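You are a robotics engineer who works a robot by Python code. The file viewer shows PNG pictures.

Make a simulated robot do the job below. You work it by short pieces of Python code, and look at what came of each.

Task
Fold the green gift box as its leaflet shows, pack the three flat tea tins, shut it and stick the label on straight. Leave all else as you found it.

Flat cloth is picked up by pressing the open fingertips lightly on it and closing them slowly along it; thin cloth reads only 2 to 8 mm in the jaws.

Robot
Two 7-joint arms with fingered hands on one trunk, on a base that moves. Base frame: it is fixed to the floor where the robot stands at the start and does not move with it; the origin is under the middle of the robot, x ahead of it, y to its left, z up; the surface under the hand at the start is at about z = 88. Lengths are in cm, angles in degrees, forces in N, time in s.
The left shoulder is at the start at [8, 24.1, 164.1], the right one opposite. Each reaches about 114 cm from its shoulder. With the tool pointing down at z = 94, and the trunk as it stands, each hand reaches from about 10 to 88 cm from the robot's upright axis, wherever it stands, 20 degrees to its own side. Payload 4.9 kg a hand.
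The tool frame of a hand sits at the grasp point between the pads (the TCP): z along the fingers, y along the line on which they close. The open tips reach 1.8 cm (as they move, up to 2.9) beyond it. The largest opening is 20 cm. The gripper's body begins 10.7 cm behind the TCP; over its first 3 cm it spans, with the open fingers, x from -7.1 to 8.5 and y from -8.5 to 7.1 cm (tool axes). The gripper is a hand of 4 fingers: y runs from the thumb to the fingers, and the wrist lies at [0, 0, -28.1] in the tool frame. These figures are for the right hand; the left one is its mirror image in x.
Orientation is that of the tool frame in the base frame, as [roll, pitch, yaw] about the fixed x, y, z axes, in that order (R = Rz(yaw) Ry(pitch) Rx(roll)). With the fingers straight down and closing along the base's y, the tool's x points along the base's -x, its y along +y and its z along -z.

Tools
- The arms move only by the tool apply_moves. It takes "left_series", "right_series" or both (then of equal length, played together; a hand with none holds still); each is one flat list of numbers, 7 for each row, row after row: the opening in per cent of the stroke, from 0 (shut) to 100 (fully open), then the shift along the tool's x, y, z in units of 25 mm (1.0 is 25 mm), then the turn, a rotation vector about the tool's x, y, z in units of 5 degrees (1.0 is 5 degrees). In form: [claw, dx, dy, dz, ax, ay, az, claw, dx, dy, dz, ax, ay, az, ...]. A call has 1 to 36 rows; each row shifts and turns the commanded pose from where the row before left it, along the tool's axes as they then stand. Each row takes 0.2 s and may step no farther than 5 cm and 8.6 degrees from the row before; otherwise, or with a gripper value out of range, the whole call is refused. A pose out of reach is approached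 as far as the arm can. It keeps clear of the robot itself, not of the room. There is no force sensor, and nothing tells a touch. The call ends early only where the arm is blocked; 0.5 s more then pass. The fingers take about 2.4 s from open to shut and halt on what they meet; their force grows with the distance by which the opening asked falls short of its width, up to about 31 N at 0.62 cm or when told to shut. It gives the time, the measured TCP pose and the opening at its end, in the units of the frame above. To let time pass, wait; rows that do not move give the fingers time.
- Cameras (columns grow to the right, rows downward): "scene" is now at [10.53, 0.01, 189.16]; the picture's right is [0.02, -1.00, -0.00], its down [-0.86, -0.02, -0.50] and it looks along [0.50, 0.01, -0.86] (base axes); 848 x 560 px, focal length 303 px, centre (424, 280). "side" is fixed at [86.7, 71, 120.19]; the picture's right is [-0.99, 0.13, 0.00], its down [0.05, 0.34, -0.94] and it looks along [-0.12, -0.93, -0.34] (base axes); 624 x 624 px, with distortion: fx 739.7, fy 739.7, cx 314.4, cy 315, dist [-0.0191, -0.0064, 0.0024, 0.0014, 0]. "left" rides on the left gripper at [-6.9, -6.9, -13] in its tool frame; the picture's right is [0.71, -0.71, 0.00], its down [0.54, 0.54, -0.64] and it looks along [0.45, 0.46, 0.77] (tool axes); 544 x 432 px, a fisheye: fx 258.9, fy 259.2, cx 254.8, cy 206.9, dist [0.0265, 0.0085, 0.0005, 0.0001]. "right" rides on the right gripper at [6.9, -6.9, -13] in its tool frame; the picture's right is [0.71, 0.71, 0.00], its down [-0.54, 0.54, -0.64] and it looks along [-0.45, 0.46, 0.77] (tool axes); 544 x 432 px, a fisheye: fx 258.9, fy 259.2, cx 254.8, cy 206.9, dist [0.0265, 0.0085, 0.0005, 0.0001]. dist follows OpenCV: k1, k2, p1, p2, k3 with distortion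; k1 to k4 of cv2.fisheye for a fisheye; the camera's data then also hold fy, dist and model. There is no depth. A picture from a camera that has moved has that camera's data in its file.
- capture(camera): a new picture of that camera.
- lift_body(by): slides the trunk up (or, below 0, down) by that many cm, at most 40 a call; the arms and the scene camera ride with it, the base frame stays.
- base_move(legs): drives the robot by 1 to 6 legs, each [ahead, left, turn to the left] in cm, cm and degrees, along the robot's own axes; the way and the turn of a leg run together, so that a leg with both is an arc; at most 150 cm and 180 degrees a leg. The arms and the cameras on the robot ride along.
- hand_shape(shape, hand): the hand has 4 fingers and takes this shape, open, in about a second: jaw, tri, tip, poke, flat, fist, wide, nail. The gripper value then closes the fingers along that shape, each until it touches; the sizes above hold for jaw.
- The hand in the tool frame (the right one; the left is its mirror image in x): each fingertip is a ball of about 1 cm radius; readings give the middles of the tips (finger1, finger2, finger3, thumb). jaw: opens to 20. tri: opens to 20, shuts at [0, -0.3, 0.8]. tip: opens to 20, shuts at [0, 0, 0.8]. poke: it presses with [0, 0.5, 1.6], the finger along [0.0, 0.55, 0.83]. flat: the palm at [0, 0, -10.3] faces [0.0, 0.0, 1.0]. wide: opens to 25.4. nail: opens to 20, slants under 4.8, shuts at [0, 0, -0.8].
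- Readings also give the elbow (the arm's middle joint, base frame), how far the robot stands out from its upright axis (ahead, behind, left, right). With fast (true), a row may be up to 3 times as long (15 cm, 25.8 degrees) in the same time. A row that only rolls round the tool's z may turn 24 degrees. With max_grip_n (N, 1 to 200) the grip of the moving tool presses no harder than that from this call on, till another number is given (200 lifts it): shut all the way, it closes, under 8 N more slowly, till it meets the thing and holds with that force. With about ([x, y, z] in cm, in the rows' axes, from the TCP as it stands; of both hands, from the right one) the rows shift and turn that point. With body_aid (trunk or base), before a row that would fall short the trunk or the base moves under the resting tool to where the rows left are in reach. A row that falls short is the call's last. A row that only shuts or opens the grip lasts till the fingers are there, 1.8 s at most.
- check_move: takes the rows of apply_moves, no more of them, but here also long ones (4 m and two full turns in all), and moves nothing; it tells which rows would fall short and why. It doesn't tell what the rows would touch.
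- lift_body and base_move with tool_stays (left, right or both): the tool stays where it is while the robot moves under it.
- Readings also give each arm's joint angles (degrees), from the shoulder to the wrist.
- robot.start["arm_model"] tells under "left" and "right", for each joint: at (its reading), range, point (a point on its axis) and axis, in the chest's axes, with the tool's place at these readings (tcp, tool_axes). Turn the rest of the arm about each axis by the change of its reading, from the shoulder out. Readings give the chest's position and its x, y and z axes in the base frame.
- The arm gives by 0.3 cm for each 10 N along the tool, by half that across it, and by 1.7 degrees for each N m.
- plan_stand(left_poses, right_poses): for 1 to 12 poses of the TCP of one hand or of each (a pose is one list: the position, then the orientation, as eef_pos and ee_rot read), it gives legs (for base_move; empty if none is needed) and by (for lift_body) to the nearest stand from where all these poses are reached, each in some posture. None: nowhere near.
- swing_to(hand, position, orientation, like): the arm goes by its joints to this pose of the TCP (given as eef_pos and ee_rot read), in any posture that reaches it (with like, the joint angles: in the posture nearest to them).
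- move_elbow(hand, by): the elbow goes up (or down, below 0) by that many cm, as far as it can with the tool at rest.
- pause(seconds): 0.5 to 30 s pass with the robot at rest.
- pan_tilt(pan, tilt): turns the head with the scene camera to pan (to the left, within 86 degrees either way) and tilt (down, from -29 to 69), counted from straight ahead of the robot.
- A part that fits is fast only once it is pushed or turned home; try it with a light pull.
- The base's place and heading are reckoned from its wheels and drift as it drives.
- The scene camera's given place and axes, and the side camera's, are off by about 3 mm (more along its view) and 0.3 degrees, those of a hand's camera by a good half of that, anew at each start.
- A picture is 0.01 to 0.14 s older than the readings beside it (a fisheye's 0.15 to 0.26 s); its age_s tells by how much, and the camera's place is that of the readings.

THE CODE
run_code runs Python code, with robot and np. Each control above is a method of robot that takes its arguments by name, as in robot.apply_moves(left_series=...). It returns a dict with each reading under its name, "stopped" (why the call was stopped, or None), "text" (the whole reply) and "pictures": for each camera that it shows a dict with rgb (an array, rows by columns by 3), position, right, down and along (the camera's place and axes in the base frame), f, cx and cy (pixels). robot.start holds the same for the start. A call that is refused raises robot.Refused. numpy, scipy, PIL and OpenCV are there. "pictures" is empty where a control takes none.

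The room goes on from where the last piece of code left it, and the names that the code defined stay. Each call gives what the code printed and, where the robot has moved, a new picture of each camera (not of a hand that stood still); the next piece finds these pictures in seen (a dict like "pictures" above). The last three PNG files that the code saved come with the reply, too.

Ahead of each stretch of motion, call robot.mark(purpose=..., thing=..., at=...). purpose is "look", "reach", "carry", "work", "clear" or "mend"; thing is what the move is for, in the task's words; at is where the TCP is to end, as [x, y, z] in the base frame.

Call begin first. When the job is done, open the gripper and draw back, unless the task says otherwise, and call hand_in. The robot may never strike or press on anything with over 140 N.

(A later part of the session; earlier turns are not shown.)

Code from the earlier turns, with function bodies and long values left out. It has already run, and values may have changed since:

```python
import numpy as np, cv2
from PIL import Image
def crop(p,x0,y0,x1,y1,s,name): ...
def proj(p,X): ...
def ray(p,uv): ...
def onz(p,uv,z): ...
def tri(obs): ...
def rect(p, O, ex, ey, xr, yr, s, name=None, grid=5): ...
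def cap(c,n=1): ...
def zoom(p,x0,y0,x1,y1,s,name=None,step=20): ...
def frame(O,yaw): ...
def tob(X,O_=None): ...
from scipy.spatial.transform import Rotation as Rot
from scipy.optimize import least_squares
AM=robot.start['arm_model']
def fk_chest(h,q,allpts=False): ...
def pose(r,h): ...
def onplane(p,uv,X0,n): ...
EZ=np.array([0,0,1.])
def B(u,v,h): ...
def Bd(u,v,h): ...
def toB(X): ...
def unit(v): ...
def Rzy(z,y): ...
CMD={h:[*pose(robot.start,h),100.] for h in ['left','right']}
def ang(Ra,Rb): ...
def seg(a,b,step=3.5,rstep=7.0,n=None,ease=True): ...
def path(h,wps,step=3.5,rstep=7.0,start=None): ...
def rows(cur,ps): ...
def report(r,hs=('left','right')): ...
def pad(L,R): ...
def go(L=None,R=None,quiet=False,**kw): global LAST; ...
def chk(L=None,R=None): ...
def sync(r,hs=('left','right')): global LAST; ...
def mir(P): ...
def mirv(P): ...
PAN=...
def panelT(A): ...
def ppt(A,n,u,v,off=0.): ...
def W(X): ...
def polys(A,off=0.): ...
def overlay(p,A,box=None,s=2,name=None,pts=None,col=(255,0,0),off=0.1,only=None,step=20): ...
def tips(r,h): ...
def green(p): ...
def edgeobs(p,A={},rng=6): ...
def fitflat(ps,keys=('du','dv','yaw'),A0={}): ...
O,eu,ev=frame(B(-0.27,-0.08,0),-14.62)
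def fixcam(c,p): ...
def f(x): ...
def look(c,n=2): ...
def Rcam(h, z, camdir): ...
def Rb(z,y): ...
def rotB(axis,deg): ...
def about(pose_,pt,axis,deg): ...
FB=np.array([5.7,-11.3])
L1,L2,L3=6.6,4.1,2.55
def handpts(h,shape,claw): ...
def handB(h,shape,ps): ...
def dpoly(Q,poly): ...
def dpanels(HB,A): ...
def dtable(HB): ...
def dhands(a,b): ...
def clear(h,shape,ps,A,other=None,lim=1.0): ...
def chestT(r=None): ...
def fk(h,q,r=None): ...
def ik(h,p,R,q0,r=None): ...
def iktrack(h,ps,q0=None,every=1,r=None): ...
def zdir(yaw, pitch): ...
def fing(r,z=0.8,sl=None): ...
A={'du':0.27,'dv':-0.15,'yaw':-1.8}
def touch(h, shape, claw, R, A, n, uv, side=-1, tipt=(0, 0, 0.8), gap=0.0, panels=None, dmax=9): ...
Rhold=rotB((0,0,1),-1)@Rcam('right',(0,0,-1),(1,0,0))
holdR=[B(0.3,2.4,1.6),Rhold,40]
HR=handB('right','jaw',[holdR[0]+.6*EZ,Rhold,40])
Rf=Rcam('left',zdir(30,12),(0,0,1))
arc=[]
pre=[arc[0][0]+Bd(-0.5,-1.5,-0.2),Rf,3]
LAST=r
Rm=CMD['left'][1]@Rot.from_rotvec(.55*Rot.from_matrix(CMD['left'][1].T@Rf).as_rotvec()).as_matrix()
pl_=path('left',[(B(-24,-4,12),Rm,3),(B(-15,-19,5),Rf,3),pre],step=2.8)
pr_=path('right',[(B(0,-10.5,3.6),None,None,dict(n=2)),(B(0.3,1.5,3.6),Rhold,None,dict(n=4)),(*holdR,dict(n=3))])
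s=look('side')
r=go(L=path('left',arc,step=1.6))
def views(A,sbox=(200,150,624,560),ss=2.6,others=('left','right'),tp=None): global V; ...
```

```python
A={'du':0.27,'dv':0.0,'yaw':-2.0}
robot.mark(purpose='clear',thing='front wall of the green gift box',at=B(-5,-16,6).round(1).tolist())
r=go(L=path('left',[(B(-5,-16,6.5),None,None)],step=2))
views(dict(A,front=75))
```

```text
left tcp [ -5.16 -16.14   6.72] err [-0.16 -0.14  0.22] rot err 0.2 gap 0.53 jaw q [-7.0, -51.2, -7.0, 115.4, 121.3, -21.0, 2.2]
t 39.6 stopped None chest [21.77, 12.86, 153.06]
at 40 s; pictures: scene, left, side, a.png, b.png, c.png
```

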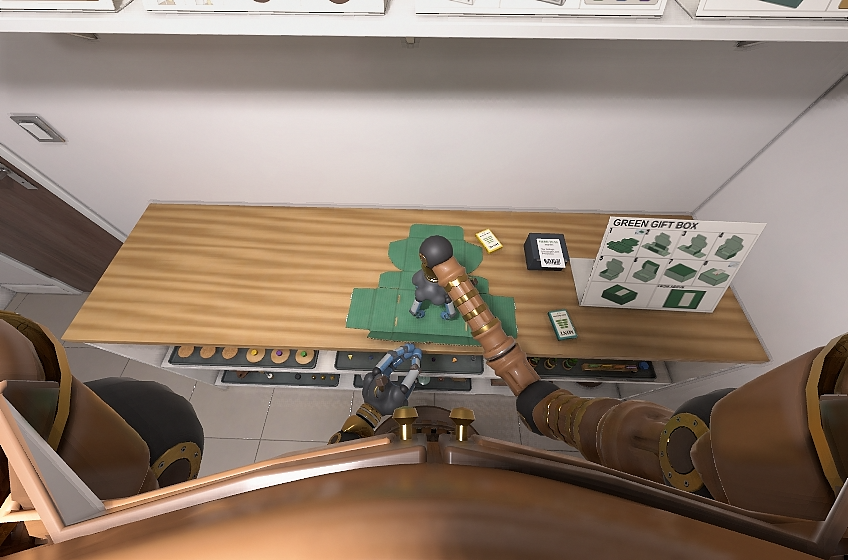

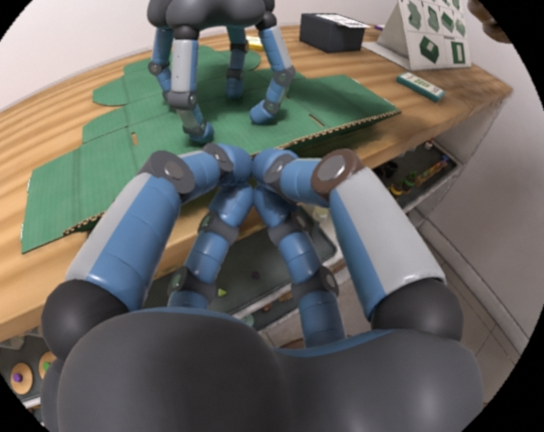

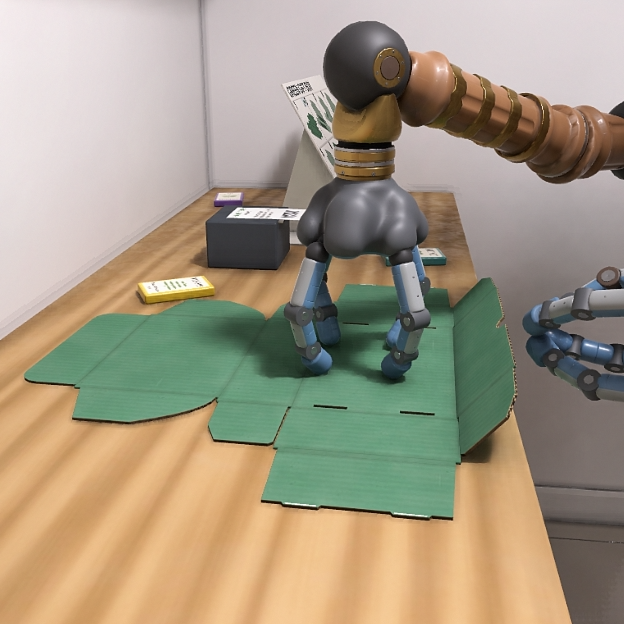

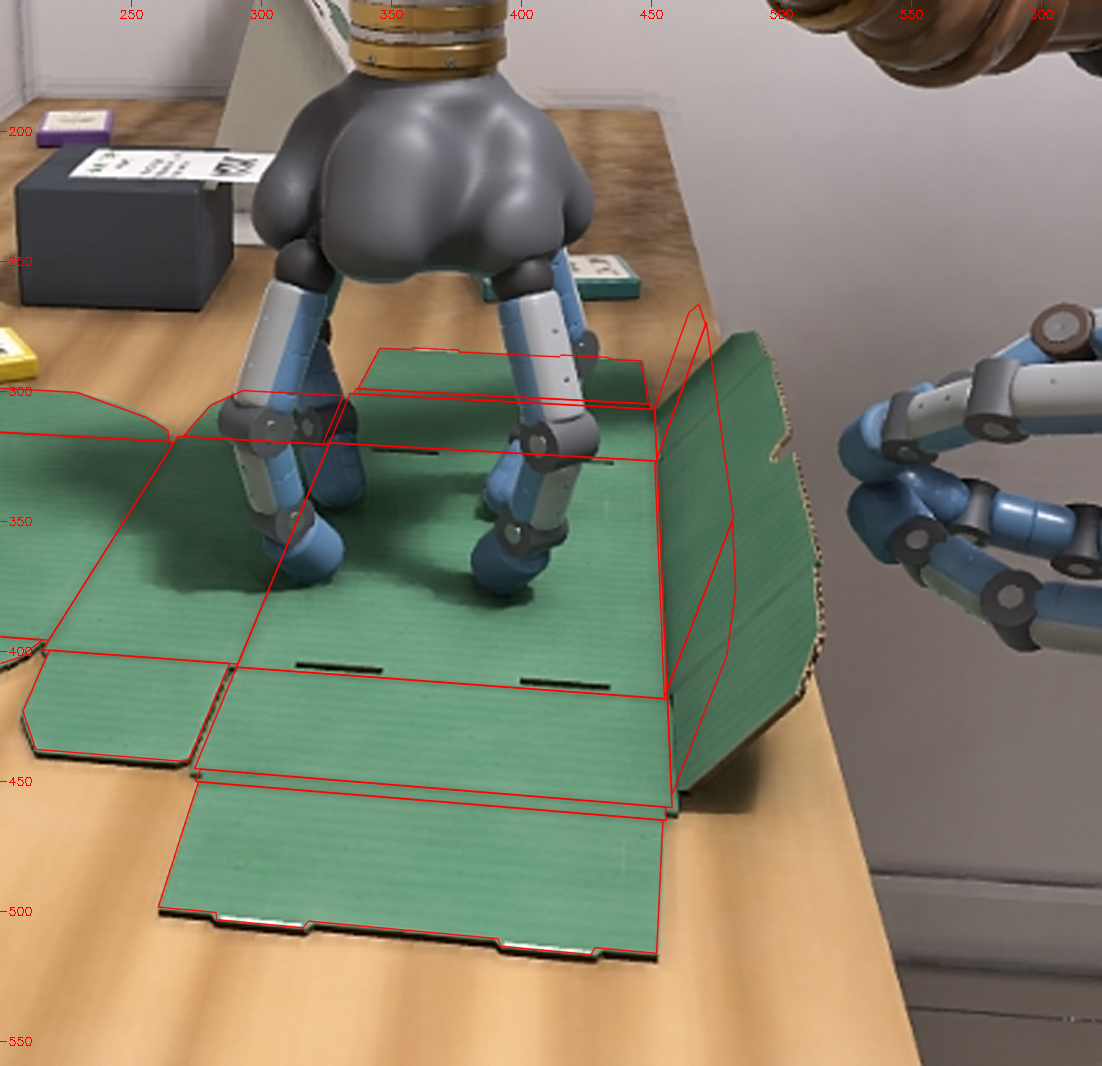

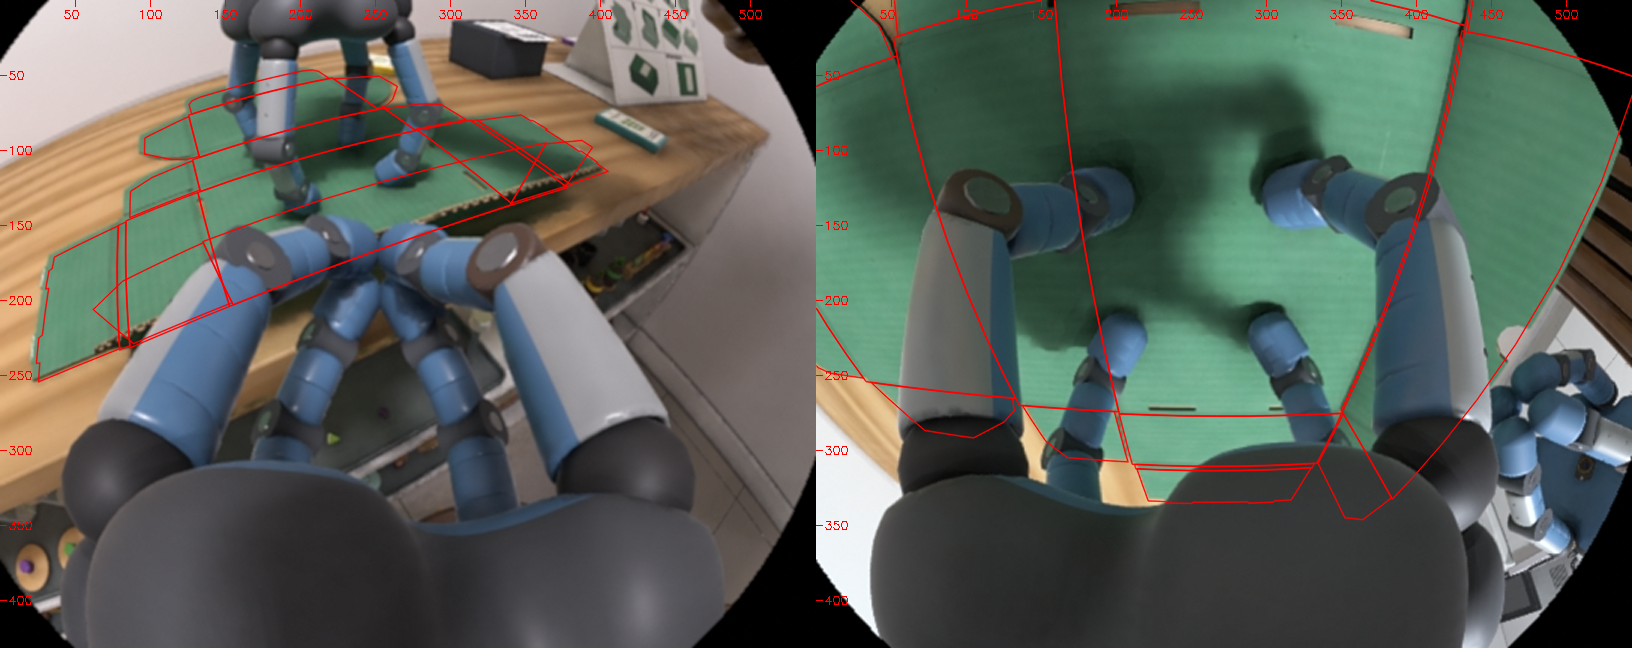

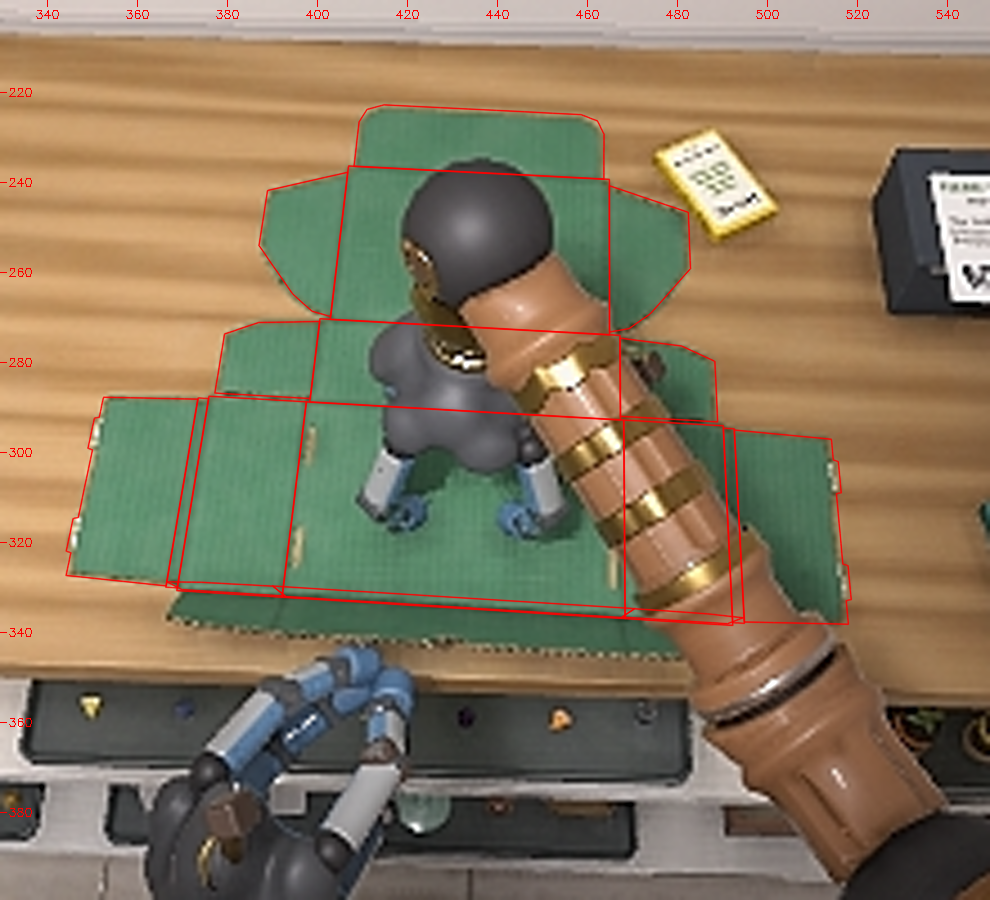

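```python
holdR=[B(0.4,5.3,1.7),Rhold,40]; HR=handB('right','jaw',[holdR[0]+.5*EZ,Rhold,40])
arc=[]
for th,rho,pit in [(52,5.3,12),(70,5.2,14),(90,5.1,18),(105,5.0,23),(120,5.0,28),(133,5.0,33),(147,5.0,38)]:
    R=Rcam('left',zdir(30,pit),(0,0,1))
    A1=dict(A,front=th); ps,d=touch('left','jaw',3,R,A1,'front',(-1,-7.7-rho)); arc.append(ps)
    print(th,round(d,2),toB(ps[0]).round(1),clear('left','jaw',ps,A1,HR),'|R %.1f'%dpanels(HR,A1)['front'][0])
pr_=path('right',[(B(0.3,3,3.0),None,None,dict(n=1)),(B(0.4,5.3,2.8),None,None,dict(n=1)),(*holdR,dict(n=1))])
pl_=path('left',[(*arc[0],dict(n=4))]+arc[1:],step=1.5)
robot.mark(purpose='work',thing='front wall of the green gift box',at=arc[-1][0].round(1).tolist())
r=go(pl_,pr_)
views(dict(A,front=145))
```

```text
52 2.45 [ -1.6 -13.5   3. ]  front:-0.0(f1d@-2.9,-14.5-) table:0.4(f2d) hands:10.7(f1d/f2p) |R 7.8
70 2.1 [ -1.5 -12.1   4.5]  front:-0.0(f1d@-1.7,-13.5-) hands:9.0(f1d/f2p) |R 7.8
90 1.9 [ -1.4 -10.2   5.5]  front:-0.0(f1d@-1.7,-13.7-) hands:7.1(f1d/f2p) |R 6.1
105 1.7 [-1.4 -8.6  5.7]  front:-0.0(f1d@-1.6,-13.7-) hands:5.5(f1d/f2p) |R 4.3
120 1.65 [-1.3 -7.2  5.7]  front:-0.0(f2d@-2.0,-12.0-) hands:4.1(f1d/f2p) |R 2.6
133 1.7 [-1.3 -6.1  5.4]  front:-0.0(f2d@-2.0,-12.1-) hands:3.0(f1m/f2p) |R 1.7
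147 1.75 [-1.2 -5.   4.8]  front:-0.0(f2d@-2.1,-12.2-) hands:1.9(f1m/f2p) |R 1.0
left tcp [-1.19 -5.29  5.06] err [ 0.01 -0.32  0.26] rot err 0.3 gap 0.64 jaw q [-72.3, -35.0, 18.6, 123.9, 161.5, 44.9, -7.1]
right tcp [0.53 5.42 2.14] err [0.13 0.12 0.44] rot err 0.2 gap 7.96 jaw q [18.3, 14.0, -51.8, 98.3, 11.5, -106.5, -96.8]
t 42.8 stopped None chest [21.86, 12.91, 153.17]
at 43 s; pictures: scene, right, left, side, a.png, b.png, c.png
```

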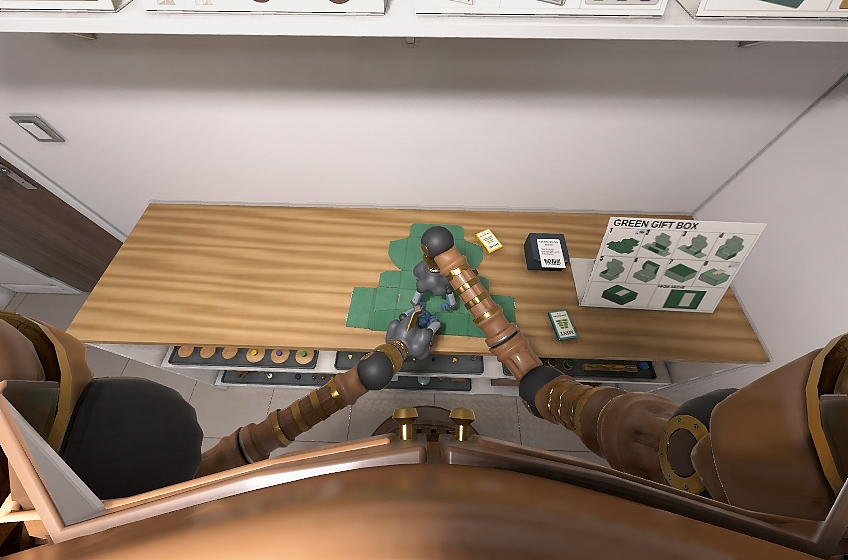

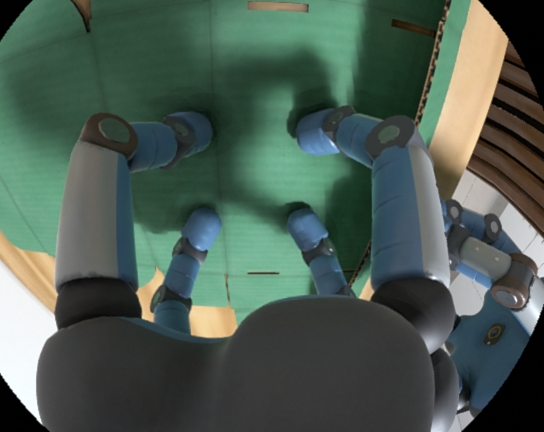

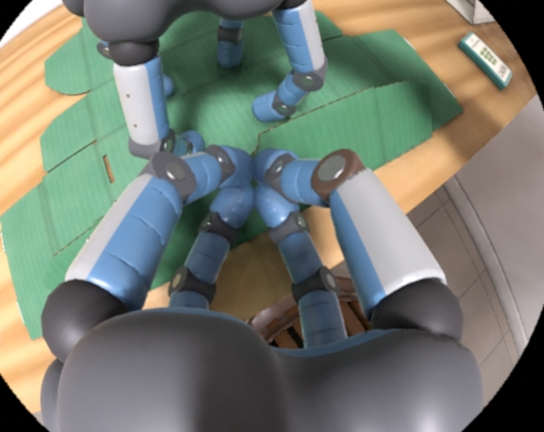

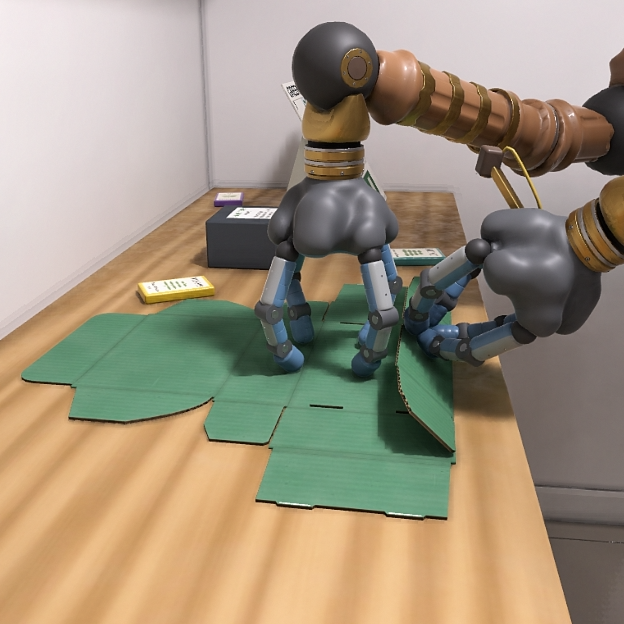

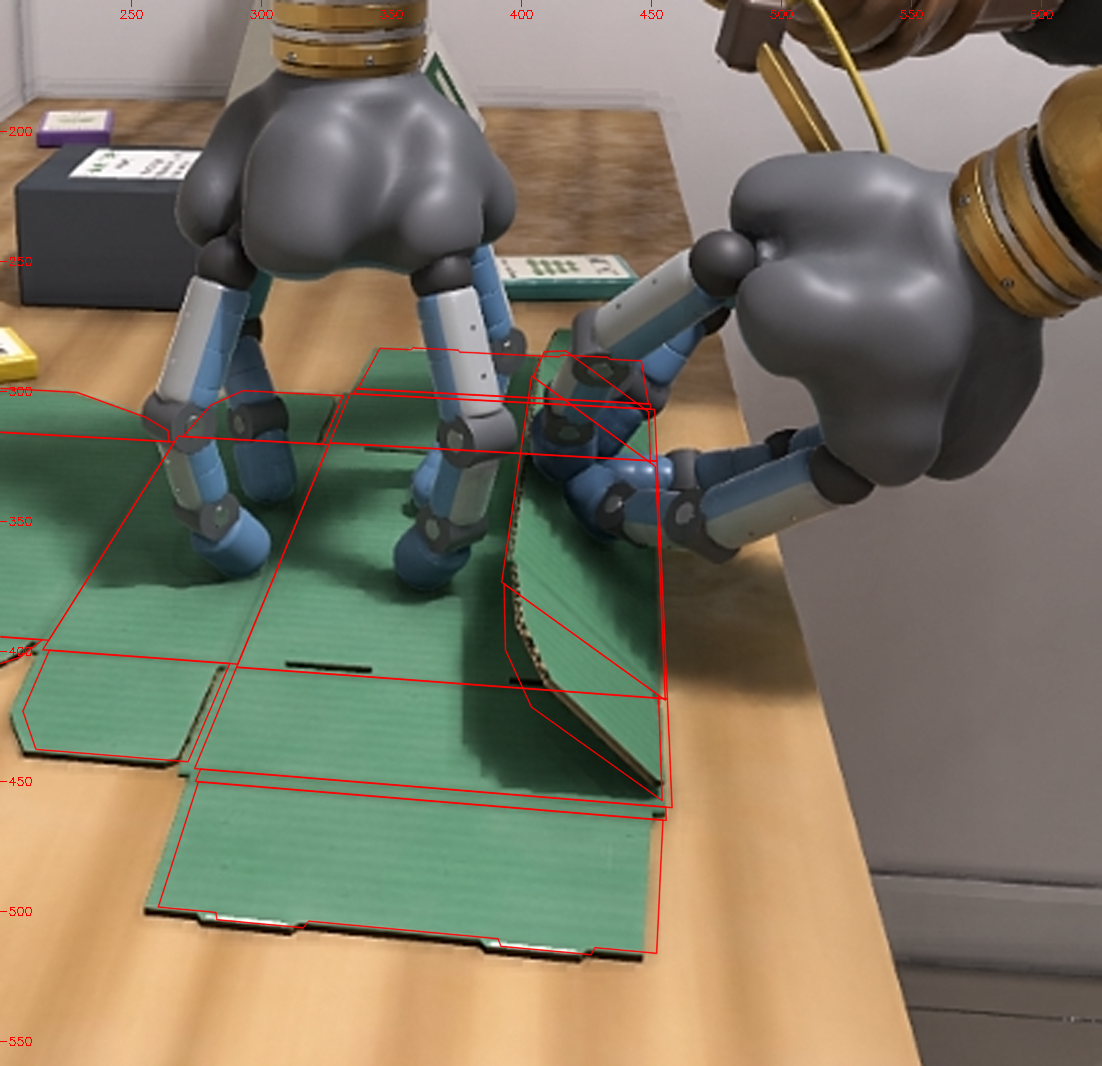

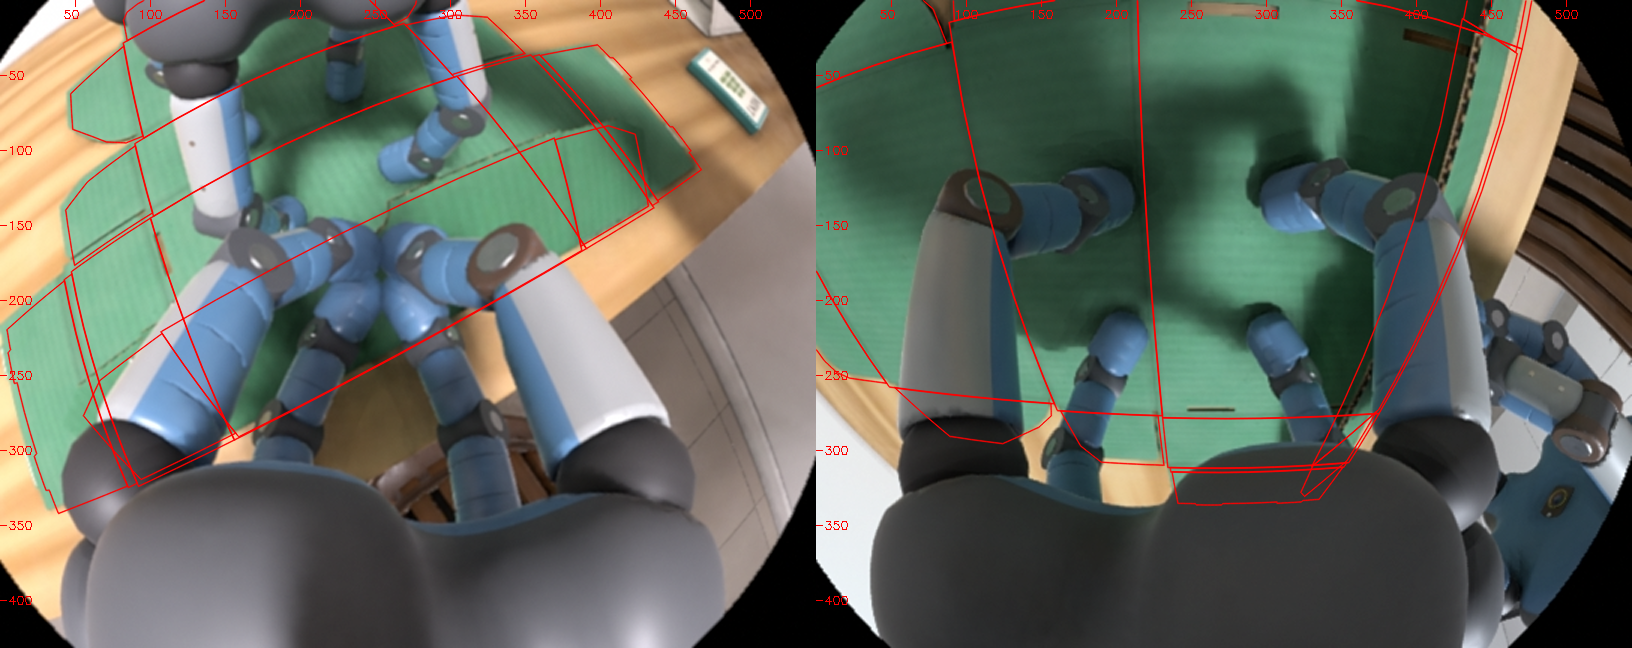

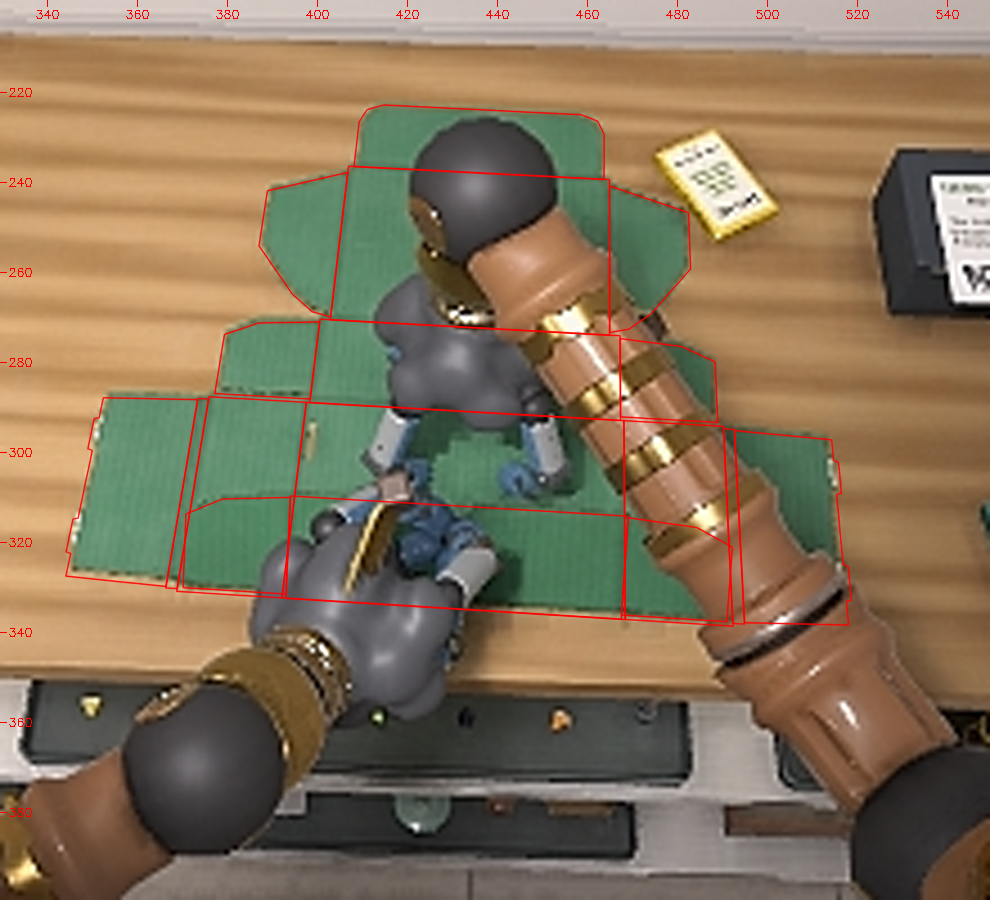

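```python
def fitpts(obs,keys,A0,prior=0.02):
    # obs: (picture, panel, (u,v), pixel)
    def f(x):
        A=dict(A0); A.update(zip(keys,x)); T=panelT(A)
        return np.r_[np.concatenate([proj(p,W(T[n][0]@np.array([*uv,0])+T[n][1]))[0]-px for p,n,uv,px in obs]),prior*(x-x0)]
    x0=np.array([A0.get(k,0.) for k in keys],float); s=least_squares(f,x0)
    A=dict(A0); A.update({k:round(float(v),2) for k,v in zip(keys,s.x)}); print('resid',s.fun[:2*len(obs)].round(1)); return A
sd=V['side']
A1=fitpts([(sd,'iL',(-27.1,7.1),(255.5,499)),(sd,'iL',(-27.1,-7.1),(446.5,516.5)),(sd,'tuck',(-10.35,30.05),(76,384)),(sd,'feL',(-18.8,-8),(453,450)),(sd,'feL',(-18.8,-13.1),(410,411))],['du','dv','yaw','front'],dict(A,front=135)); print(A1)
robot.mark(purpose='work',thing='front wall of the green gift box',at=B(-1.2,-4.3,4.1).round(1).tolist())
r=go(L=path('left',[(B(-1.2,-4.4,4.0),None,None,dict(n=2))]))
sd=look('side'); zoom(sd,340,300,480,480,5,'c.png')
robot.mark(purpose='clear',thing='front wall of the green gift box',at=B(-5,-15,7.5).round(1).tolist())
r=go(L=path('left',[(B(-1.3,-6.3,5.9),arc[4][1],None),(B(-2,-10,7),arc[2][1],None),(B(-5,-15,7.5),Rf,None)],step=2))
V={c:look(c) for c in ('side','left')}
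overlay(V['side'],dict(A1,front=80),(300,250,600,520),4,'a.png')
```

```text
resid [ 1.2 -1.9  0.6 -1.4 -1.2 -1.4 -1.6  4.4  0.6  0.5]
{'du': 0.5, 'dv': 0.25, 'yaw': -2.16, 'front': 133.74}
left tcp [-1.3  -4.99  4.6 ] err [-0.1  -0.59  0.6 ] rot err 0.5 gap 0.58 jaw q [-72.5, -34.7, 19.2, 123.0, 161.9, 44.2, -7.4]
t 43.7 stopped None chest [21.81, 12.98, 153.2]
left tcp [ -5.14 -15.11   7.62] err [-0.14 -0.11  0.12] rot err 0.4 gap 0.6 jaw q [-50.5, -48.2, -1.5, 116.9, 66.7, 22.0, 73.0]
t 46.7 stopped None chest [21.87, 12.94, 153.12]
at 47 s; pictures: scene, left, side, c.png, a.png
```

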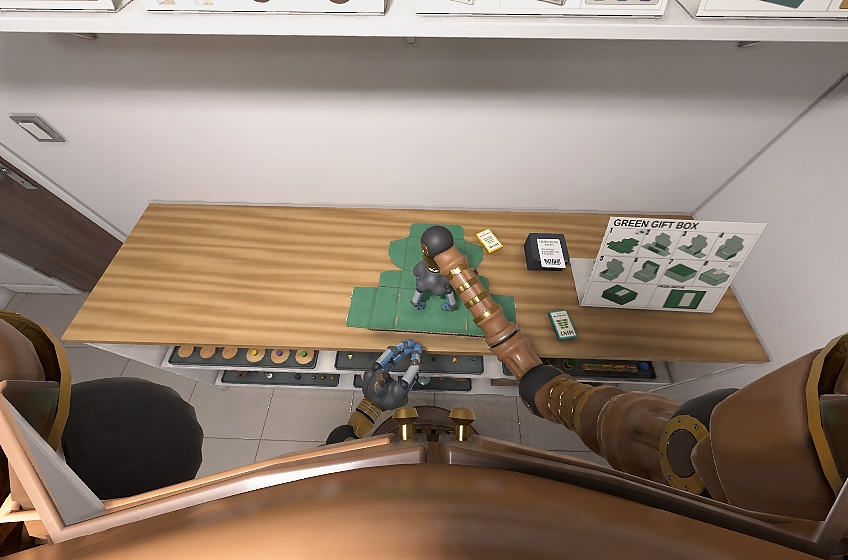

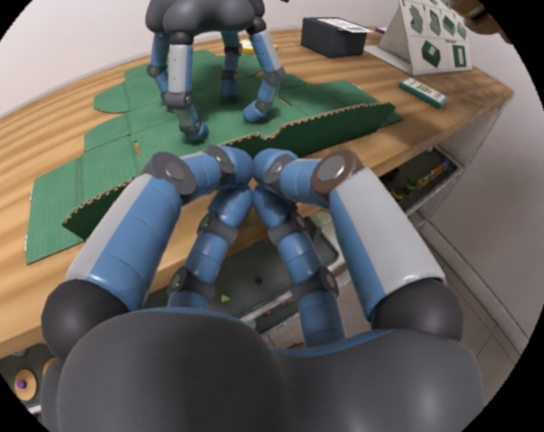

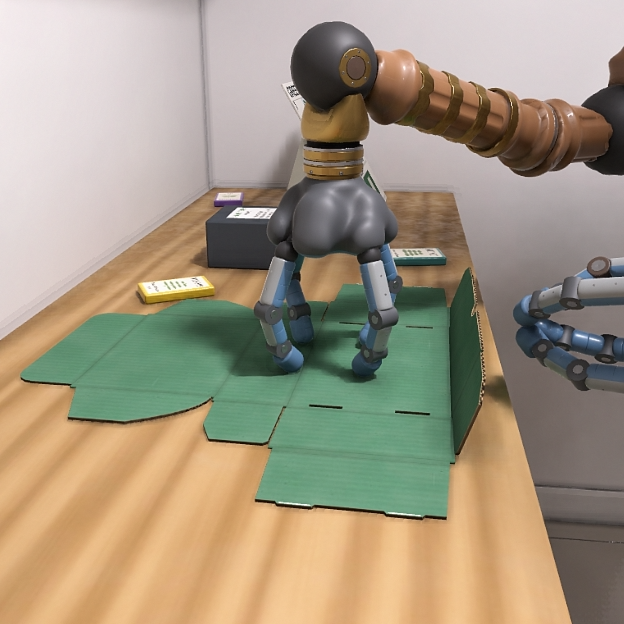

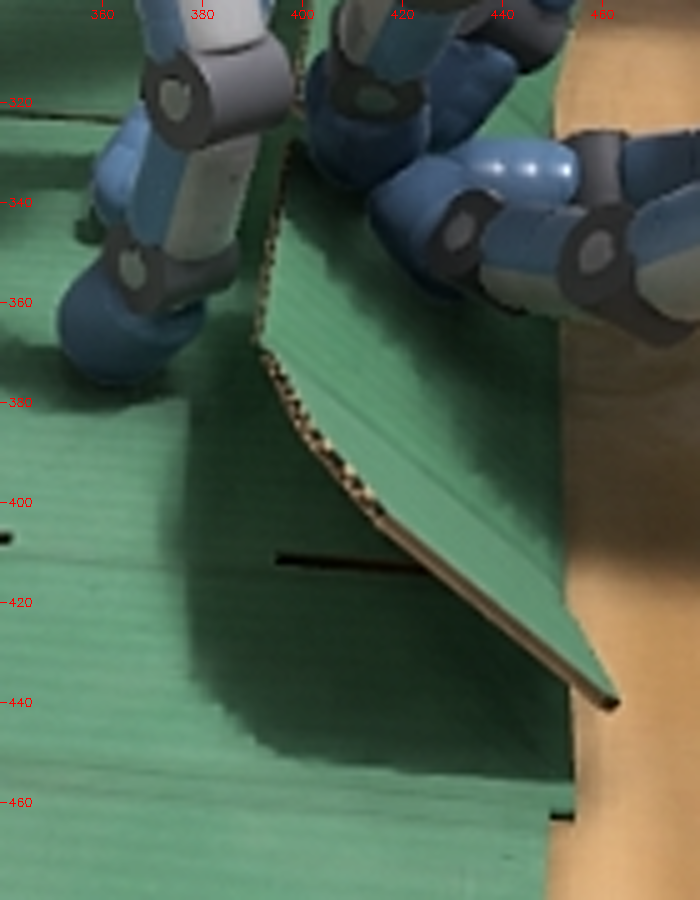

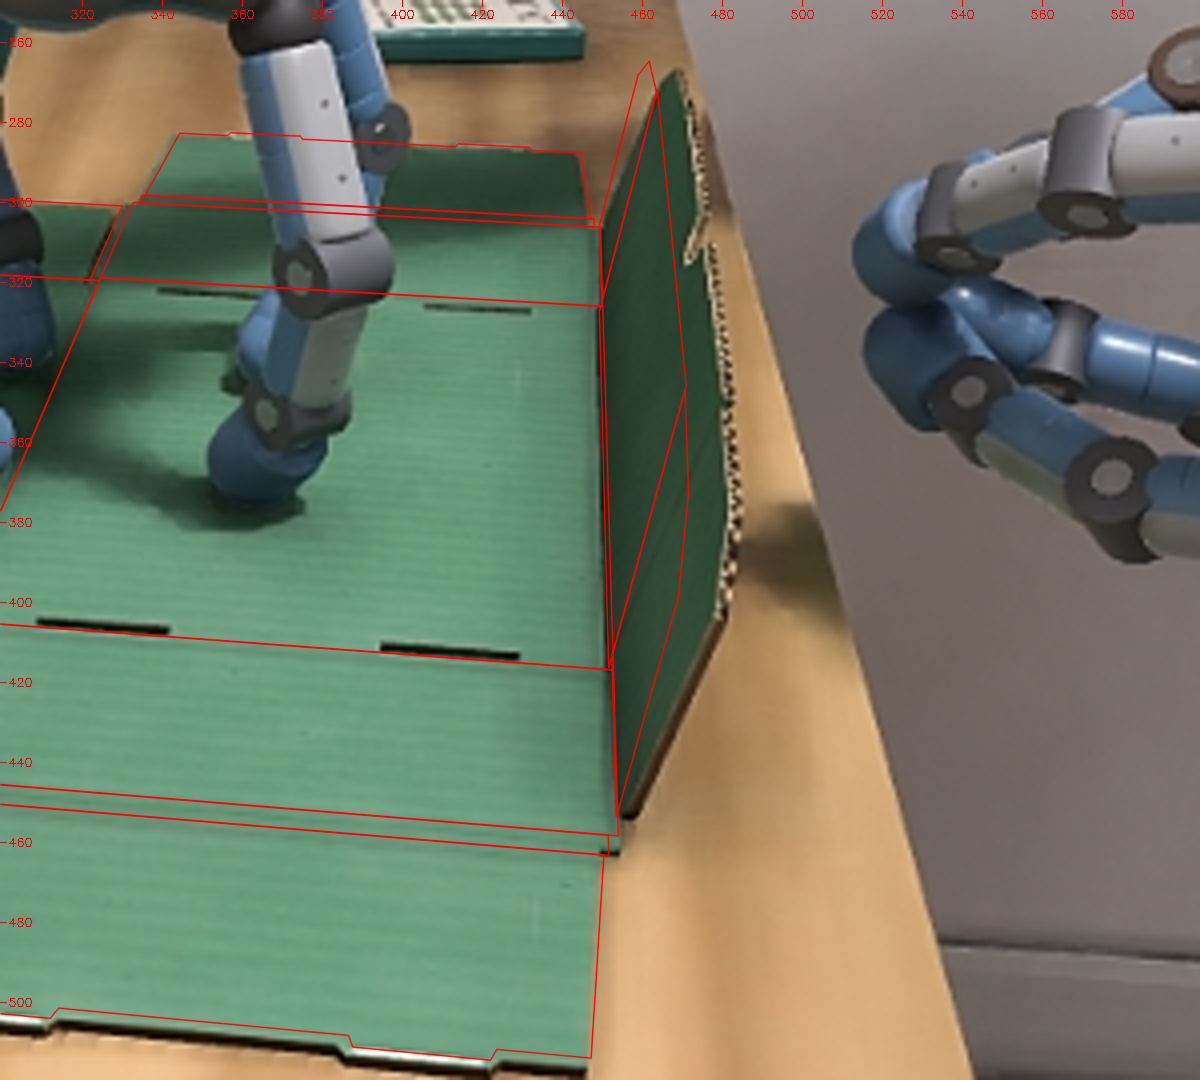

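```python
A={'du':0.35,'dv':0.35,'yaw':-2.1,'front':70}
def Rl(yaw,pit,roll=0,h='left'):
    # roll 0: camera on top; +90: camera on the tool's left side
    z=zdir(yaw,pit); left=np.array([-np.cos(np.radians(yaw)),np.sin(np.radians(yaw)),0]); up=np.cross(z,left)
    return Rcam(h,z,np.cos(np.radians(roll))*up+np.sin(np.radians(roll))*left)
print(ang(Rl(30,12),Rf))
qn=[-9.0, 23.6, 11.3, 90.3, 1.8, -113.7, 88.0]
for p,R in [(B(-18,12,7),Rl(100,15,90)),(B(-8,10,12),Rl(115,20,90)),(B(-4,0,5),Rl(135,30,90)),(B(-4,-4,5),Rl(140,38,90))]:
    q,e=ik('left',p,R,qn); print(q.round(0),round(e,2),toB(fk('left',q)[2][3]).round(0))
pl_=path('left',[(B(-18,-16,10),Rl(45,22,25),None),(B(-29,-2,12),Rl(75,25,65),None),(B(-24,12,9),Rl(100,18,90),None)],step=3)
print(len(pl_),iktrack('left',pl_))
r=chk(L=pl_+path('left',[(B(-8,10,12),Rl(115,20,90),None),(B(-4,0,5),Rl(135,30,90),None),(B(-4,-4,5),Rl(140,38,90),None)],start=pl_[-1]))
```

```text
2.8347401442449678e-15
[  15.   26.    4.   52.   65. -114.  114.] 0.0 [-32. -21.  27.]
[  15.   26.  -16.   63.   74. -114.  123.] 0.0 [-30. -20.  27.]
[  22.   23.  -40.   68.   70. -114.  115.] 0.01 [-30. -23.  25.]
[  33.   20.  -56.   81.   66. -114.  119.] 0.01 [-32. -26.  24.]
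17 (array([-106.,  -40.,   90.,   75.,  112.,  -83.,  123.]), np.float64(5.93))
left hand would fall short: row 5, 6, 7, 8, 9, 10, 11, 12, 13, 14, 15, 16, 17 (row 5: joint 2 at its end (1 is at the shoulder); short by 0.4 cm and 1.0 degrees; another posture of the arm reaches the last pose; with body_aid the robot looks for a place from which the rows are in reach)
left fingertips at the last pose, as now bent (base frame): [[67.4, 4.2, 92.0], [66.5, 5.9, 91.8], [65.5, 5.4, 93.4], [66.3, 3.7, 93.4]]
at 47 s; pictures: scene, side
```

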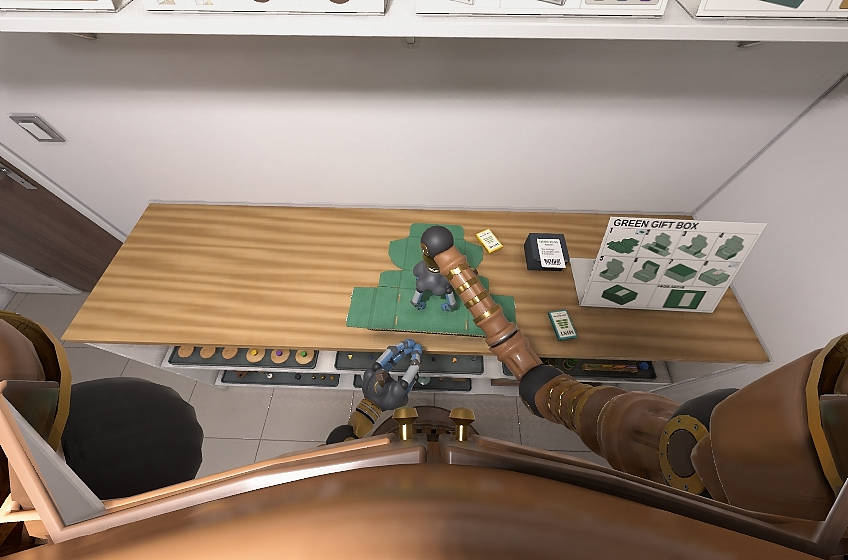

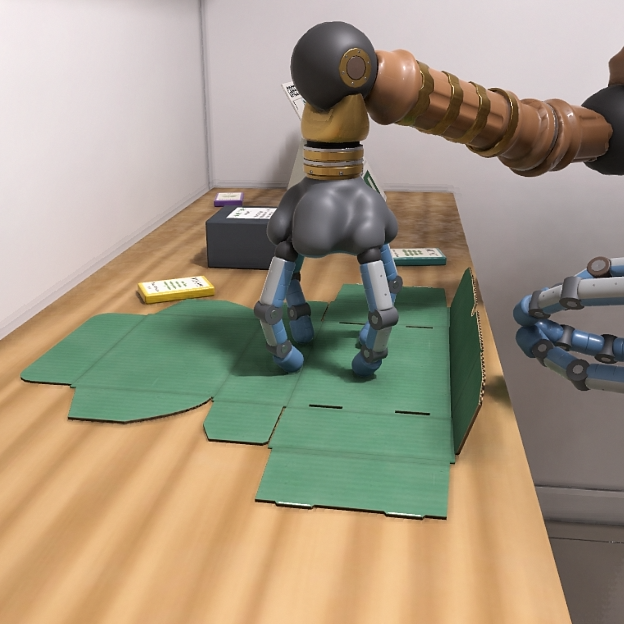

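```python
def ikpref(h,p,R,qref,w6=0.02):
    rg=np.array(AM[h]['range'])
    def f(q):
        a,S,_=fk(h,q); lim=np.maximum(0,np.abs((q-rg.mean(1))/(np.ptp(rg,axis=1)/2))-.8)*2
        return np.r_[(a-p)*3,Rot.from_matrix(S.T@R).as_rotvec()*90,(q-qref)*0.003,lim]
    s=least_squares(f,np.clip(qref,rg[:,0]+1,rg[:,1]-1),bounds=(rg[:,0]+.5,rg[:,1]-.5)); return s.x,np.linalg.norm(s.fun[:6])/3
tp,tR=B(-27,12,10),Rl(100,18,90)
q1,e=ikpref('left',tp,tR,np.array(qn)); print(q1.round(0),e)
q0=np.array(LAST['left_joint angles'])
HR=handB('right','jaw',CMD['right'])
for t in np.linspace(0,1,11):
    p,R,pts=fk('left',q0+(q1-q0)*t); print(round(t,1),toB(p).round(0),'wrist',toB(pts[5]).round(0),'elbow',toB(pts[3]).round(0),clear('left','jaw',[p,R,3],A,HR,4))
```

```text
[  49.   36.  -53.   53.   96. -105.  117.] 0.0007204244795090318
0.0 [ -5. -16.   8.] wrist [-19. -39.  13.] elbow [-48. -63.  32.]  front:3.8(f1d@-5.4,-18.0-) hands:12.1(f1d/f2p)
0.1 [  3. -15.   3.] wrist [-13. -37.  11.] elbow [-40. -63.  28.]  front:3.5(f1d@1.5,-13.9-) table:1.3(f2d) hands:11.9(f1d/f1p)
0.2 [ 11. -13.   1.] wrist [ -8. -32.   9.] elbow [-34. -60.  25.]  base:2.5(f1d@10.9,-11.3+) front:1.7(f1d@9.3,-10.5-) feR:2.0(f1d@10.9,-9.8-) sR:2.7(f1d@10.9,-11.3+) table:-1.6(f2d) hands:10.0(f1m/f1p)
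0.3 [17. -9.  1.] wrist [ -4. -25.   8.] elbow [-28. -56.  22.]  base:1.0(f1m@12.8,-7.3+) front:-1.2(f1p@9.1,-11.0+) feR:-1.3(thd@17.8,-11.0-) sR:-0.6(f1d@17.2,-7.2+) pR:0.6(f3d@18.8,-9.3+) iR:1.0(f3d@18.8,-9.3+) table:-4.0(f2p) hands:7.3(f1p/f1p)
0.4 [21. -4.  2.] wrist [ -3. -17.   8.] elbow [-24. -50.  21.]  base:-1.5(palm@8.6,-8.3+) front:-2.7(wrist@9.1,-13.3-) feR:-1.1(wrist@9.1,-13.3-) sR:-0.2(f2d@20.0,-4.2-) pR:-0.7(f2d@20.0,-4.2-) iR:-1.1(f2d@20.7,-3.8-) table:-3.2(f2p) hands:2.0(cam/f1p)
0.5 [21.  1.  3.] wrist [-4. -8.  9.] elbow [-23. -44.  20.]  base:-1.3(f2p@10.1,-3.6-) front:-2.4(wrist@-4.4,-16.3+) feR:-0.3(palm@11.2,-11.1+) feL:2.9(wrist@-4.4,-16.3+) beR:3.5(f1p@14.7,4.5+) sR:-1.1(f2m@18.8,0.3+) pR:-0.7(f2m@19.6,0.8+) iR:-0.6(f2m@19.6,0.8+) table:-1.9(f2p) hands:-2.6(palm/f1m)
0.6 [18.  7.  5.] wrist [-9.  0. 10.] elbow [-23. -37.  21.]  base:-0.8(f2p@11.4,4.0+) back:1.5(palm@4.4,6.7+) beR:1.6(f2d@16.8,6.1+) sR:-0.8(f2p@12.5,4.3+) pR:1.9(f2d@17.5,6.4+) iR:2.3(f2d@18.1,6.7+) table:-0.6(f2p) hands:-4.1(wrist/f2p)
0.7 [11. 11.  5.] wrist [-16.   8.  11.] elbow [-26. -31.  22.]  base:0.6(f2p@5.2,8.6+) back:0.4(f2p@5.2,8.6+) beR:2.5(f2d@9.7,10.1+) lid:3.1(palm@-2.6,12.1+) sR:3.3(f2d@9.7,10.1+) table:0.6(f2p) hands:-3.3(wrist/f3p)
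0.8 [ 1. 14.  6.] wrist [-26.  14.  13.] elbow [-31. -26.  24.]  base:3.2(f2p@-5.5,11.0+) back:1.7(f2p@-5.5,11.0+) beL:2.5(palm@-13.0,13.3+) lid:3.2(palm@-13.0,13.3+) flL:3.1(palm@-13.0,13.3+) sL:3.5(f2p@-12.0,10.5+) table:1.9(f2p) hands:-1.5(f3p/f3p)
0.9 [-12.  14.   8.] wrist [-39.  17.  16.] elbow [-37. -23.  27.]  beL:3.6(f2p@-18.8,11.0+) table:3.8(f2p) hands:4.6(f3d/f3p)
1.0 [-27.  12.  10.] wrist [-53.  17.  19.] elbow [-44. -22.  31.]  hands:19.0(thd/f3p)
at 47 s; pictures: none, as the robot has not moved
```

```python
def swingcheck(h,q0,q1,A,other,shape='jaw',claw=3,lim=4):
    for t in np.linspace(0,1,6):
        p,R,pts=fk(h,q0+(q1-q0)*t); print(round(t,1),toB(p).round(0),'wrist',toB(pts[5]).round(0),'elbow',toB(pts[3]).round(0),clear(h,shape,[p,R,claw],A,other,lim))
rg=np.array(AM['left']['range'])
def f(q):
    a,S,_=fk('left',q); dev=[]
    p0=fk('left',q0)[0]
    for t in(.25,.5,.75): dev+=list((fk('left',q0+(q-q0)*t)[0]-(p0+(a-p0)*t))*.3)
    return np.r_[(a-B(-25,-8,13))*.5,(S[:,2]-Bd(*zdir(45,35)))*5,(q[5]+35)*.2,(q[4]-67)*.03,(q[6]-90)*.05,(q[2]+10)*.05,dev]
qm=least_squares(f,q0,bounds=(rg[:,0]+5,rg[:,1]-5)).x; print(qm.round(1))
swingcheck('left',q0,qm,A,HR)
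pm,Rm,_=fk('left',qm); print(toB(O+Rm[:,2]).round(2))
pl_=path('left',[(B(-27,12,10),Rl(100,18,90),None)],start=[pm,Rm,3]); print(len(pl_),iktrack('left',pl_,qm))
```

```text
[-48.4 -55.5  36.8 131.2  62.4 -33.1  90. ]
0.0 [ -5. -16.   8.] wrist [-19. -39.  13.] elbow [-48. -63.  32.]  front:3.8(f1d@-5.4,-18.0-) hands:12.1(f1d/f2p)
0.2 [ -8. -13.   9.] wrist [-23. -36.  15.] elbow [-49. -63.  33.]  front:1.2(f2d@-8.5,-16.3-) feL:2.3(f2d@-9.9,-16.1-) hands:9.8(f1d/f2p)
0.4 [-12. -11.   9.] wrist [-27. -32.  18.] elbow [-50. -63.  34.]  front:0.3(f2d@-12.0,-16.4+) feL:0.4(f2d@-12.7,-16.3-) hands:9.4(f1d/f2p)
0.6 [-15.  -9.  10.] wrist [-32. -29.  21.] elbow [-50. -64.  35.]  front:2.5(f3d@-14.5,-17.2+) feL:1.5(f3d@-14.5,-17.2+) hands:10.9(thd/f2p)
0.8 [-20.  -8.  12.] wrist [-36. -27.  24.] elbow [-51. -64.  36.]  feL:3.4(f3d@-18.9,-18.0+) hands:14.0(thd/f2p)
1.0 [-25.  -8.  13.] wrist [-40. -26.  28.] elbow [-52. -65.  37.]  hands:18.4(thd/f2p)
[ 0.55  0.62 -0.56]
13 (array([-106.,  -43.,   90.,   73.,  115.,  -85.,  122.]), np.float64(5.71))
at 47 s; pictures: none, as the robot has not moved
```

```python
def f(q):
    a,S,_=fk('left',q); dev=[]; p0=fk('left',q0)[0]
    for t in(.15,.3,.45,.6,.8):
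        p,R,_=fk('left',q0+(q-q0)*t); HB=handB('left','jaw',[p,R,3])
        d=min(v[0] for v in dpanels(HB,A).values())
        dev+=list((p-(p0+(a-p0)*t))*.1)+[2*max(0,3-d),2*max(0,3-dtable(HB)[0])]
    return np.r_[(a-B(-30,-2,15))*.3,(S[:,2]-Bd(*zdir(50,35)))*4,(q[0]-20)*.05,(q[2]+20)*.05,max(0,q[5]+35)*.2,(q[4]-75)*.03,(q[6]-100)*.04,dev]
qm=least_squares(f,np.array([10,-10,-10,110,70,-50,95.]),bounds=(rg[:,0]+5,rg[:,1]-5),diff_step=1e-3,max_nfev=40).x; print(qm.round(1))
swingcheck('left',q0,qm,A,HR)
pm,Rm,_=fk('left',qm); print(toB(O+Rm[:,2]).round(2))
pl_=path('left',[(B(-27,12,10),Rl(100,18,90),None)],start=[pm,Rm,3]); print(len(pl_),iktrack('left',pl_,qm))
```

```text
[ 26.7 -36.6  -4.5 142.   29.5 -62.5  99. ]
0.0 [ -5. -16.   8.] wrist [-19. -39.  13.] elbow [-48. -63.  32.]  front:3.8(f1d@-5.4,-18.0-) hands:12.1(f1d/f2p)
0.2 [ -4. -12.  12.] wrist [-18. -35.  17.] elbow [-41. -67.  31.]  front:2.5(f2d@-5.3,-18.5-) hands:8.7(f1d/palm)
0.4 [-5. -8. 15.] wrist [-19. -31.  21.] elbow [-33. -69.  30.]  hands:5.4(f1d/palm)
0.6 [-9. -4. 16.] wrist [-22. -28.  25.] elbow [-26. -69.  29.]  hands:5.0(thd/palm)
0.8 [-17.  -3.  17.] wrist [-26. -26.  30.] elbow [-19. -67.  28.]  hands:10.1(thd/palm)
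1.0 [-26.  -4.  17.] wrist [-30. -26.  34.] elbow [-13. -63.  27.]  hands:18.8(thd/palm)
[ 0.16  0.79 -0.6 ]
13 (array([  36.,   31.,  -23.,   53.,   77., -114.,  117.]), np.float64(0.0))
at 47 s; pictures: none, as the robot has not moved
```

```python
def f(q):
    a,S,pts=fk('left',q); dev=[]; p0=fk('left',q0)[0]
    for t in(.15,.3,.45,.6,.8):
        p,R,_=fk('left',q0+(q-q0)*t); HB=handB('left','jaw',[p,R,3])
        d=min(v[0] for v in dpanels(HB,A).values())
        dev+=list((p-(p0+(a-p0)*t))*.1)+[2*max(0,3.5-d),2*max(0,3-dtable(HB)[0]),2*max(0,6-dhands(HB,HR)[0])]
    el=toB(pts[3])
    return np.r_[(a-B(-32,4,16))*.2,(S[:,2]-Bd(*zdir(50,35)))*4,max(0,el[0]+34)*.5,max(0,-52-el[1])*.3,max(0,q[5]+35)*.2,(q[4]-75)*.02,(q[6]-100)*.03,dev]
best=None
for ini in ([10,-10,-20,110,70,-50,95.],[-20,-20,20,110,40,-50,95.],[40,0,-60,110,90,-50,95.]):
    s=least_squares(f,np.array(ini),bounds=(rg[:,0]+5,rg[:,1]-5),diff_step=1e-3,max_nfev=30); print(s.cost,s.x.round())
    if best is None or s.cost<best.cost: best=s
qm=best.x
swingcheck('left',q0,qm,A,HR)
pm,Rm,_=fk('left',qm); print(toB(O+Rm[:,2]).round(2))
pl_=path('left',[(B(-27,12,10),Rl(100,18,90),None)],start=[pm,Rm,3]); print(len(pl_),iktrack('left',pl_,qm))
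```

```text
4.995224294606269 [-71. -60.  43. 141.  12. -41.  92.]
4.78018243803306 [-72. -61.  44. 142.  13. -43.  99.]
76.02376835967036 [ 34.   5. -64. 104.  62. -54. 132.]
0.0 [ -5. -16.   8.] wrist [-19. -39.  13.] elbow [-48. -63.  32.]  front:3.8(f1d@-5.4,-18.0-) hands:12.1(f1d/f2p)
0.2 [ -6. -14.  11.] wrist [-23. -35.  17.] elbow [-51. -61.  34.]  front:3.2(f2d@-6.1,-18.7-) hands:11.0(f2d/f2p)
0.4 [ -8. -13.  12.] wrist [-27. -31.  21.] elbow [-54. -60.  35.]  front:3.5(f2d@-9.1,-19.6-) feL:3.9(f2m@-10.7,-19.7-) hands:10.2(f2d/f2p)
0.6 [-12. -10.  13.] wrist [-30. -27.  26.] elbow [-56. -58.  37.]  front:3.5(f3d@-12.1,-19.6-) feL:3.6(f3d@-12.1,-19.6-) hands:10.2(f1d/f2p)
0.8 [-18.  -7.  15.] wrist [-32. -24.  31.] elbow [-59. -55.  39.]  hands:12.5(thd/f2p)
1.0 [-25.  -2.  20.] wrist [-34. -22.  37.] elbow [-61. -53.  41.]  hands:17.6(thd/palm)
[ 0.31  0.71 -0.63]
19 (array([-106.,  -43.,   90.,   73.,  115.,  -85.,  122.]), np.float64(5.71))
at 47 s; pictures: none, as the robot has not moved
```

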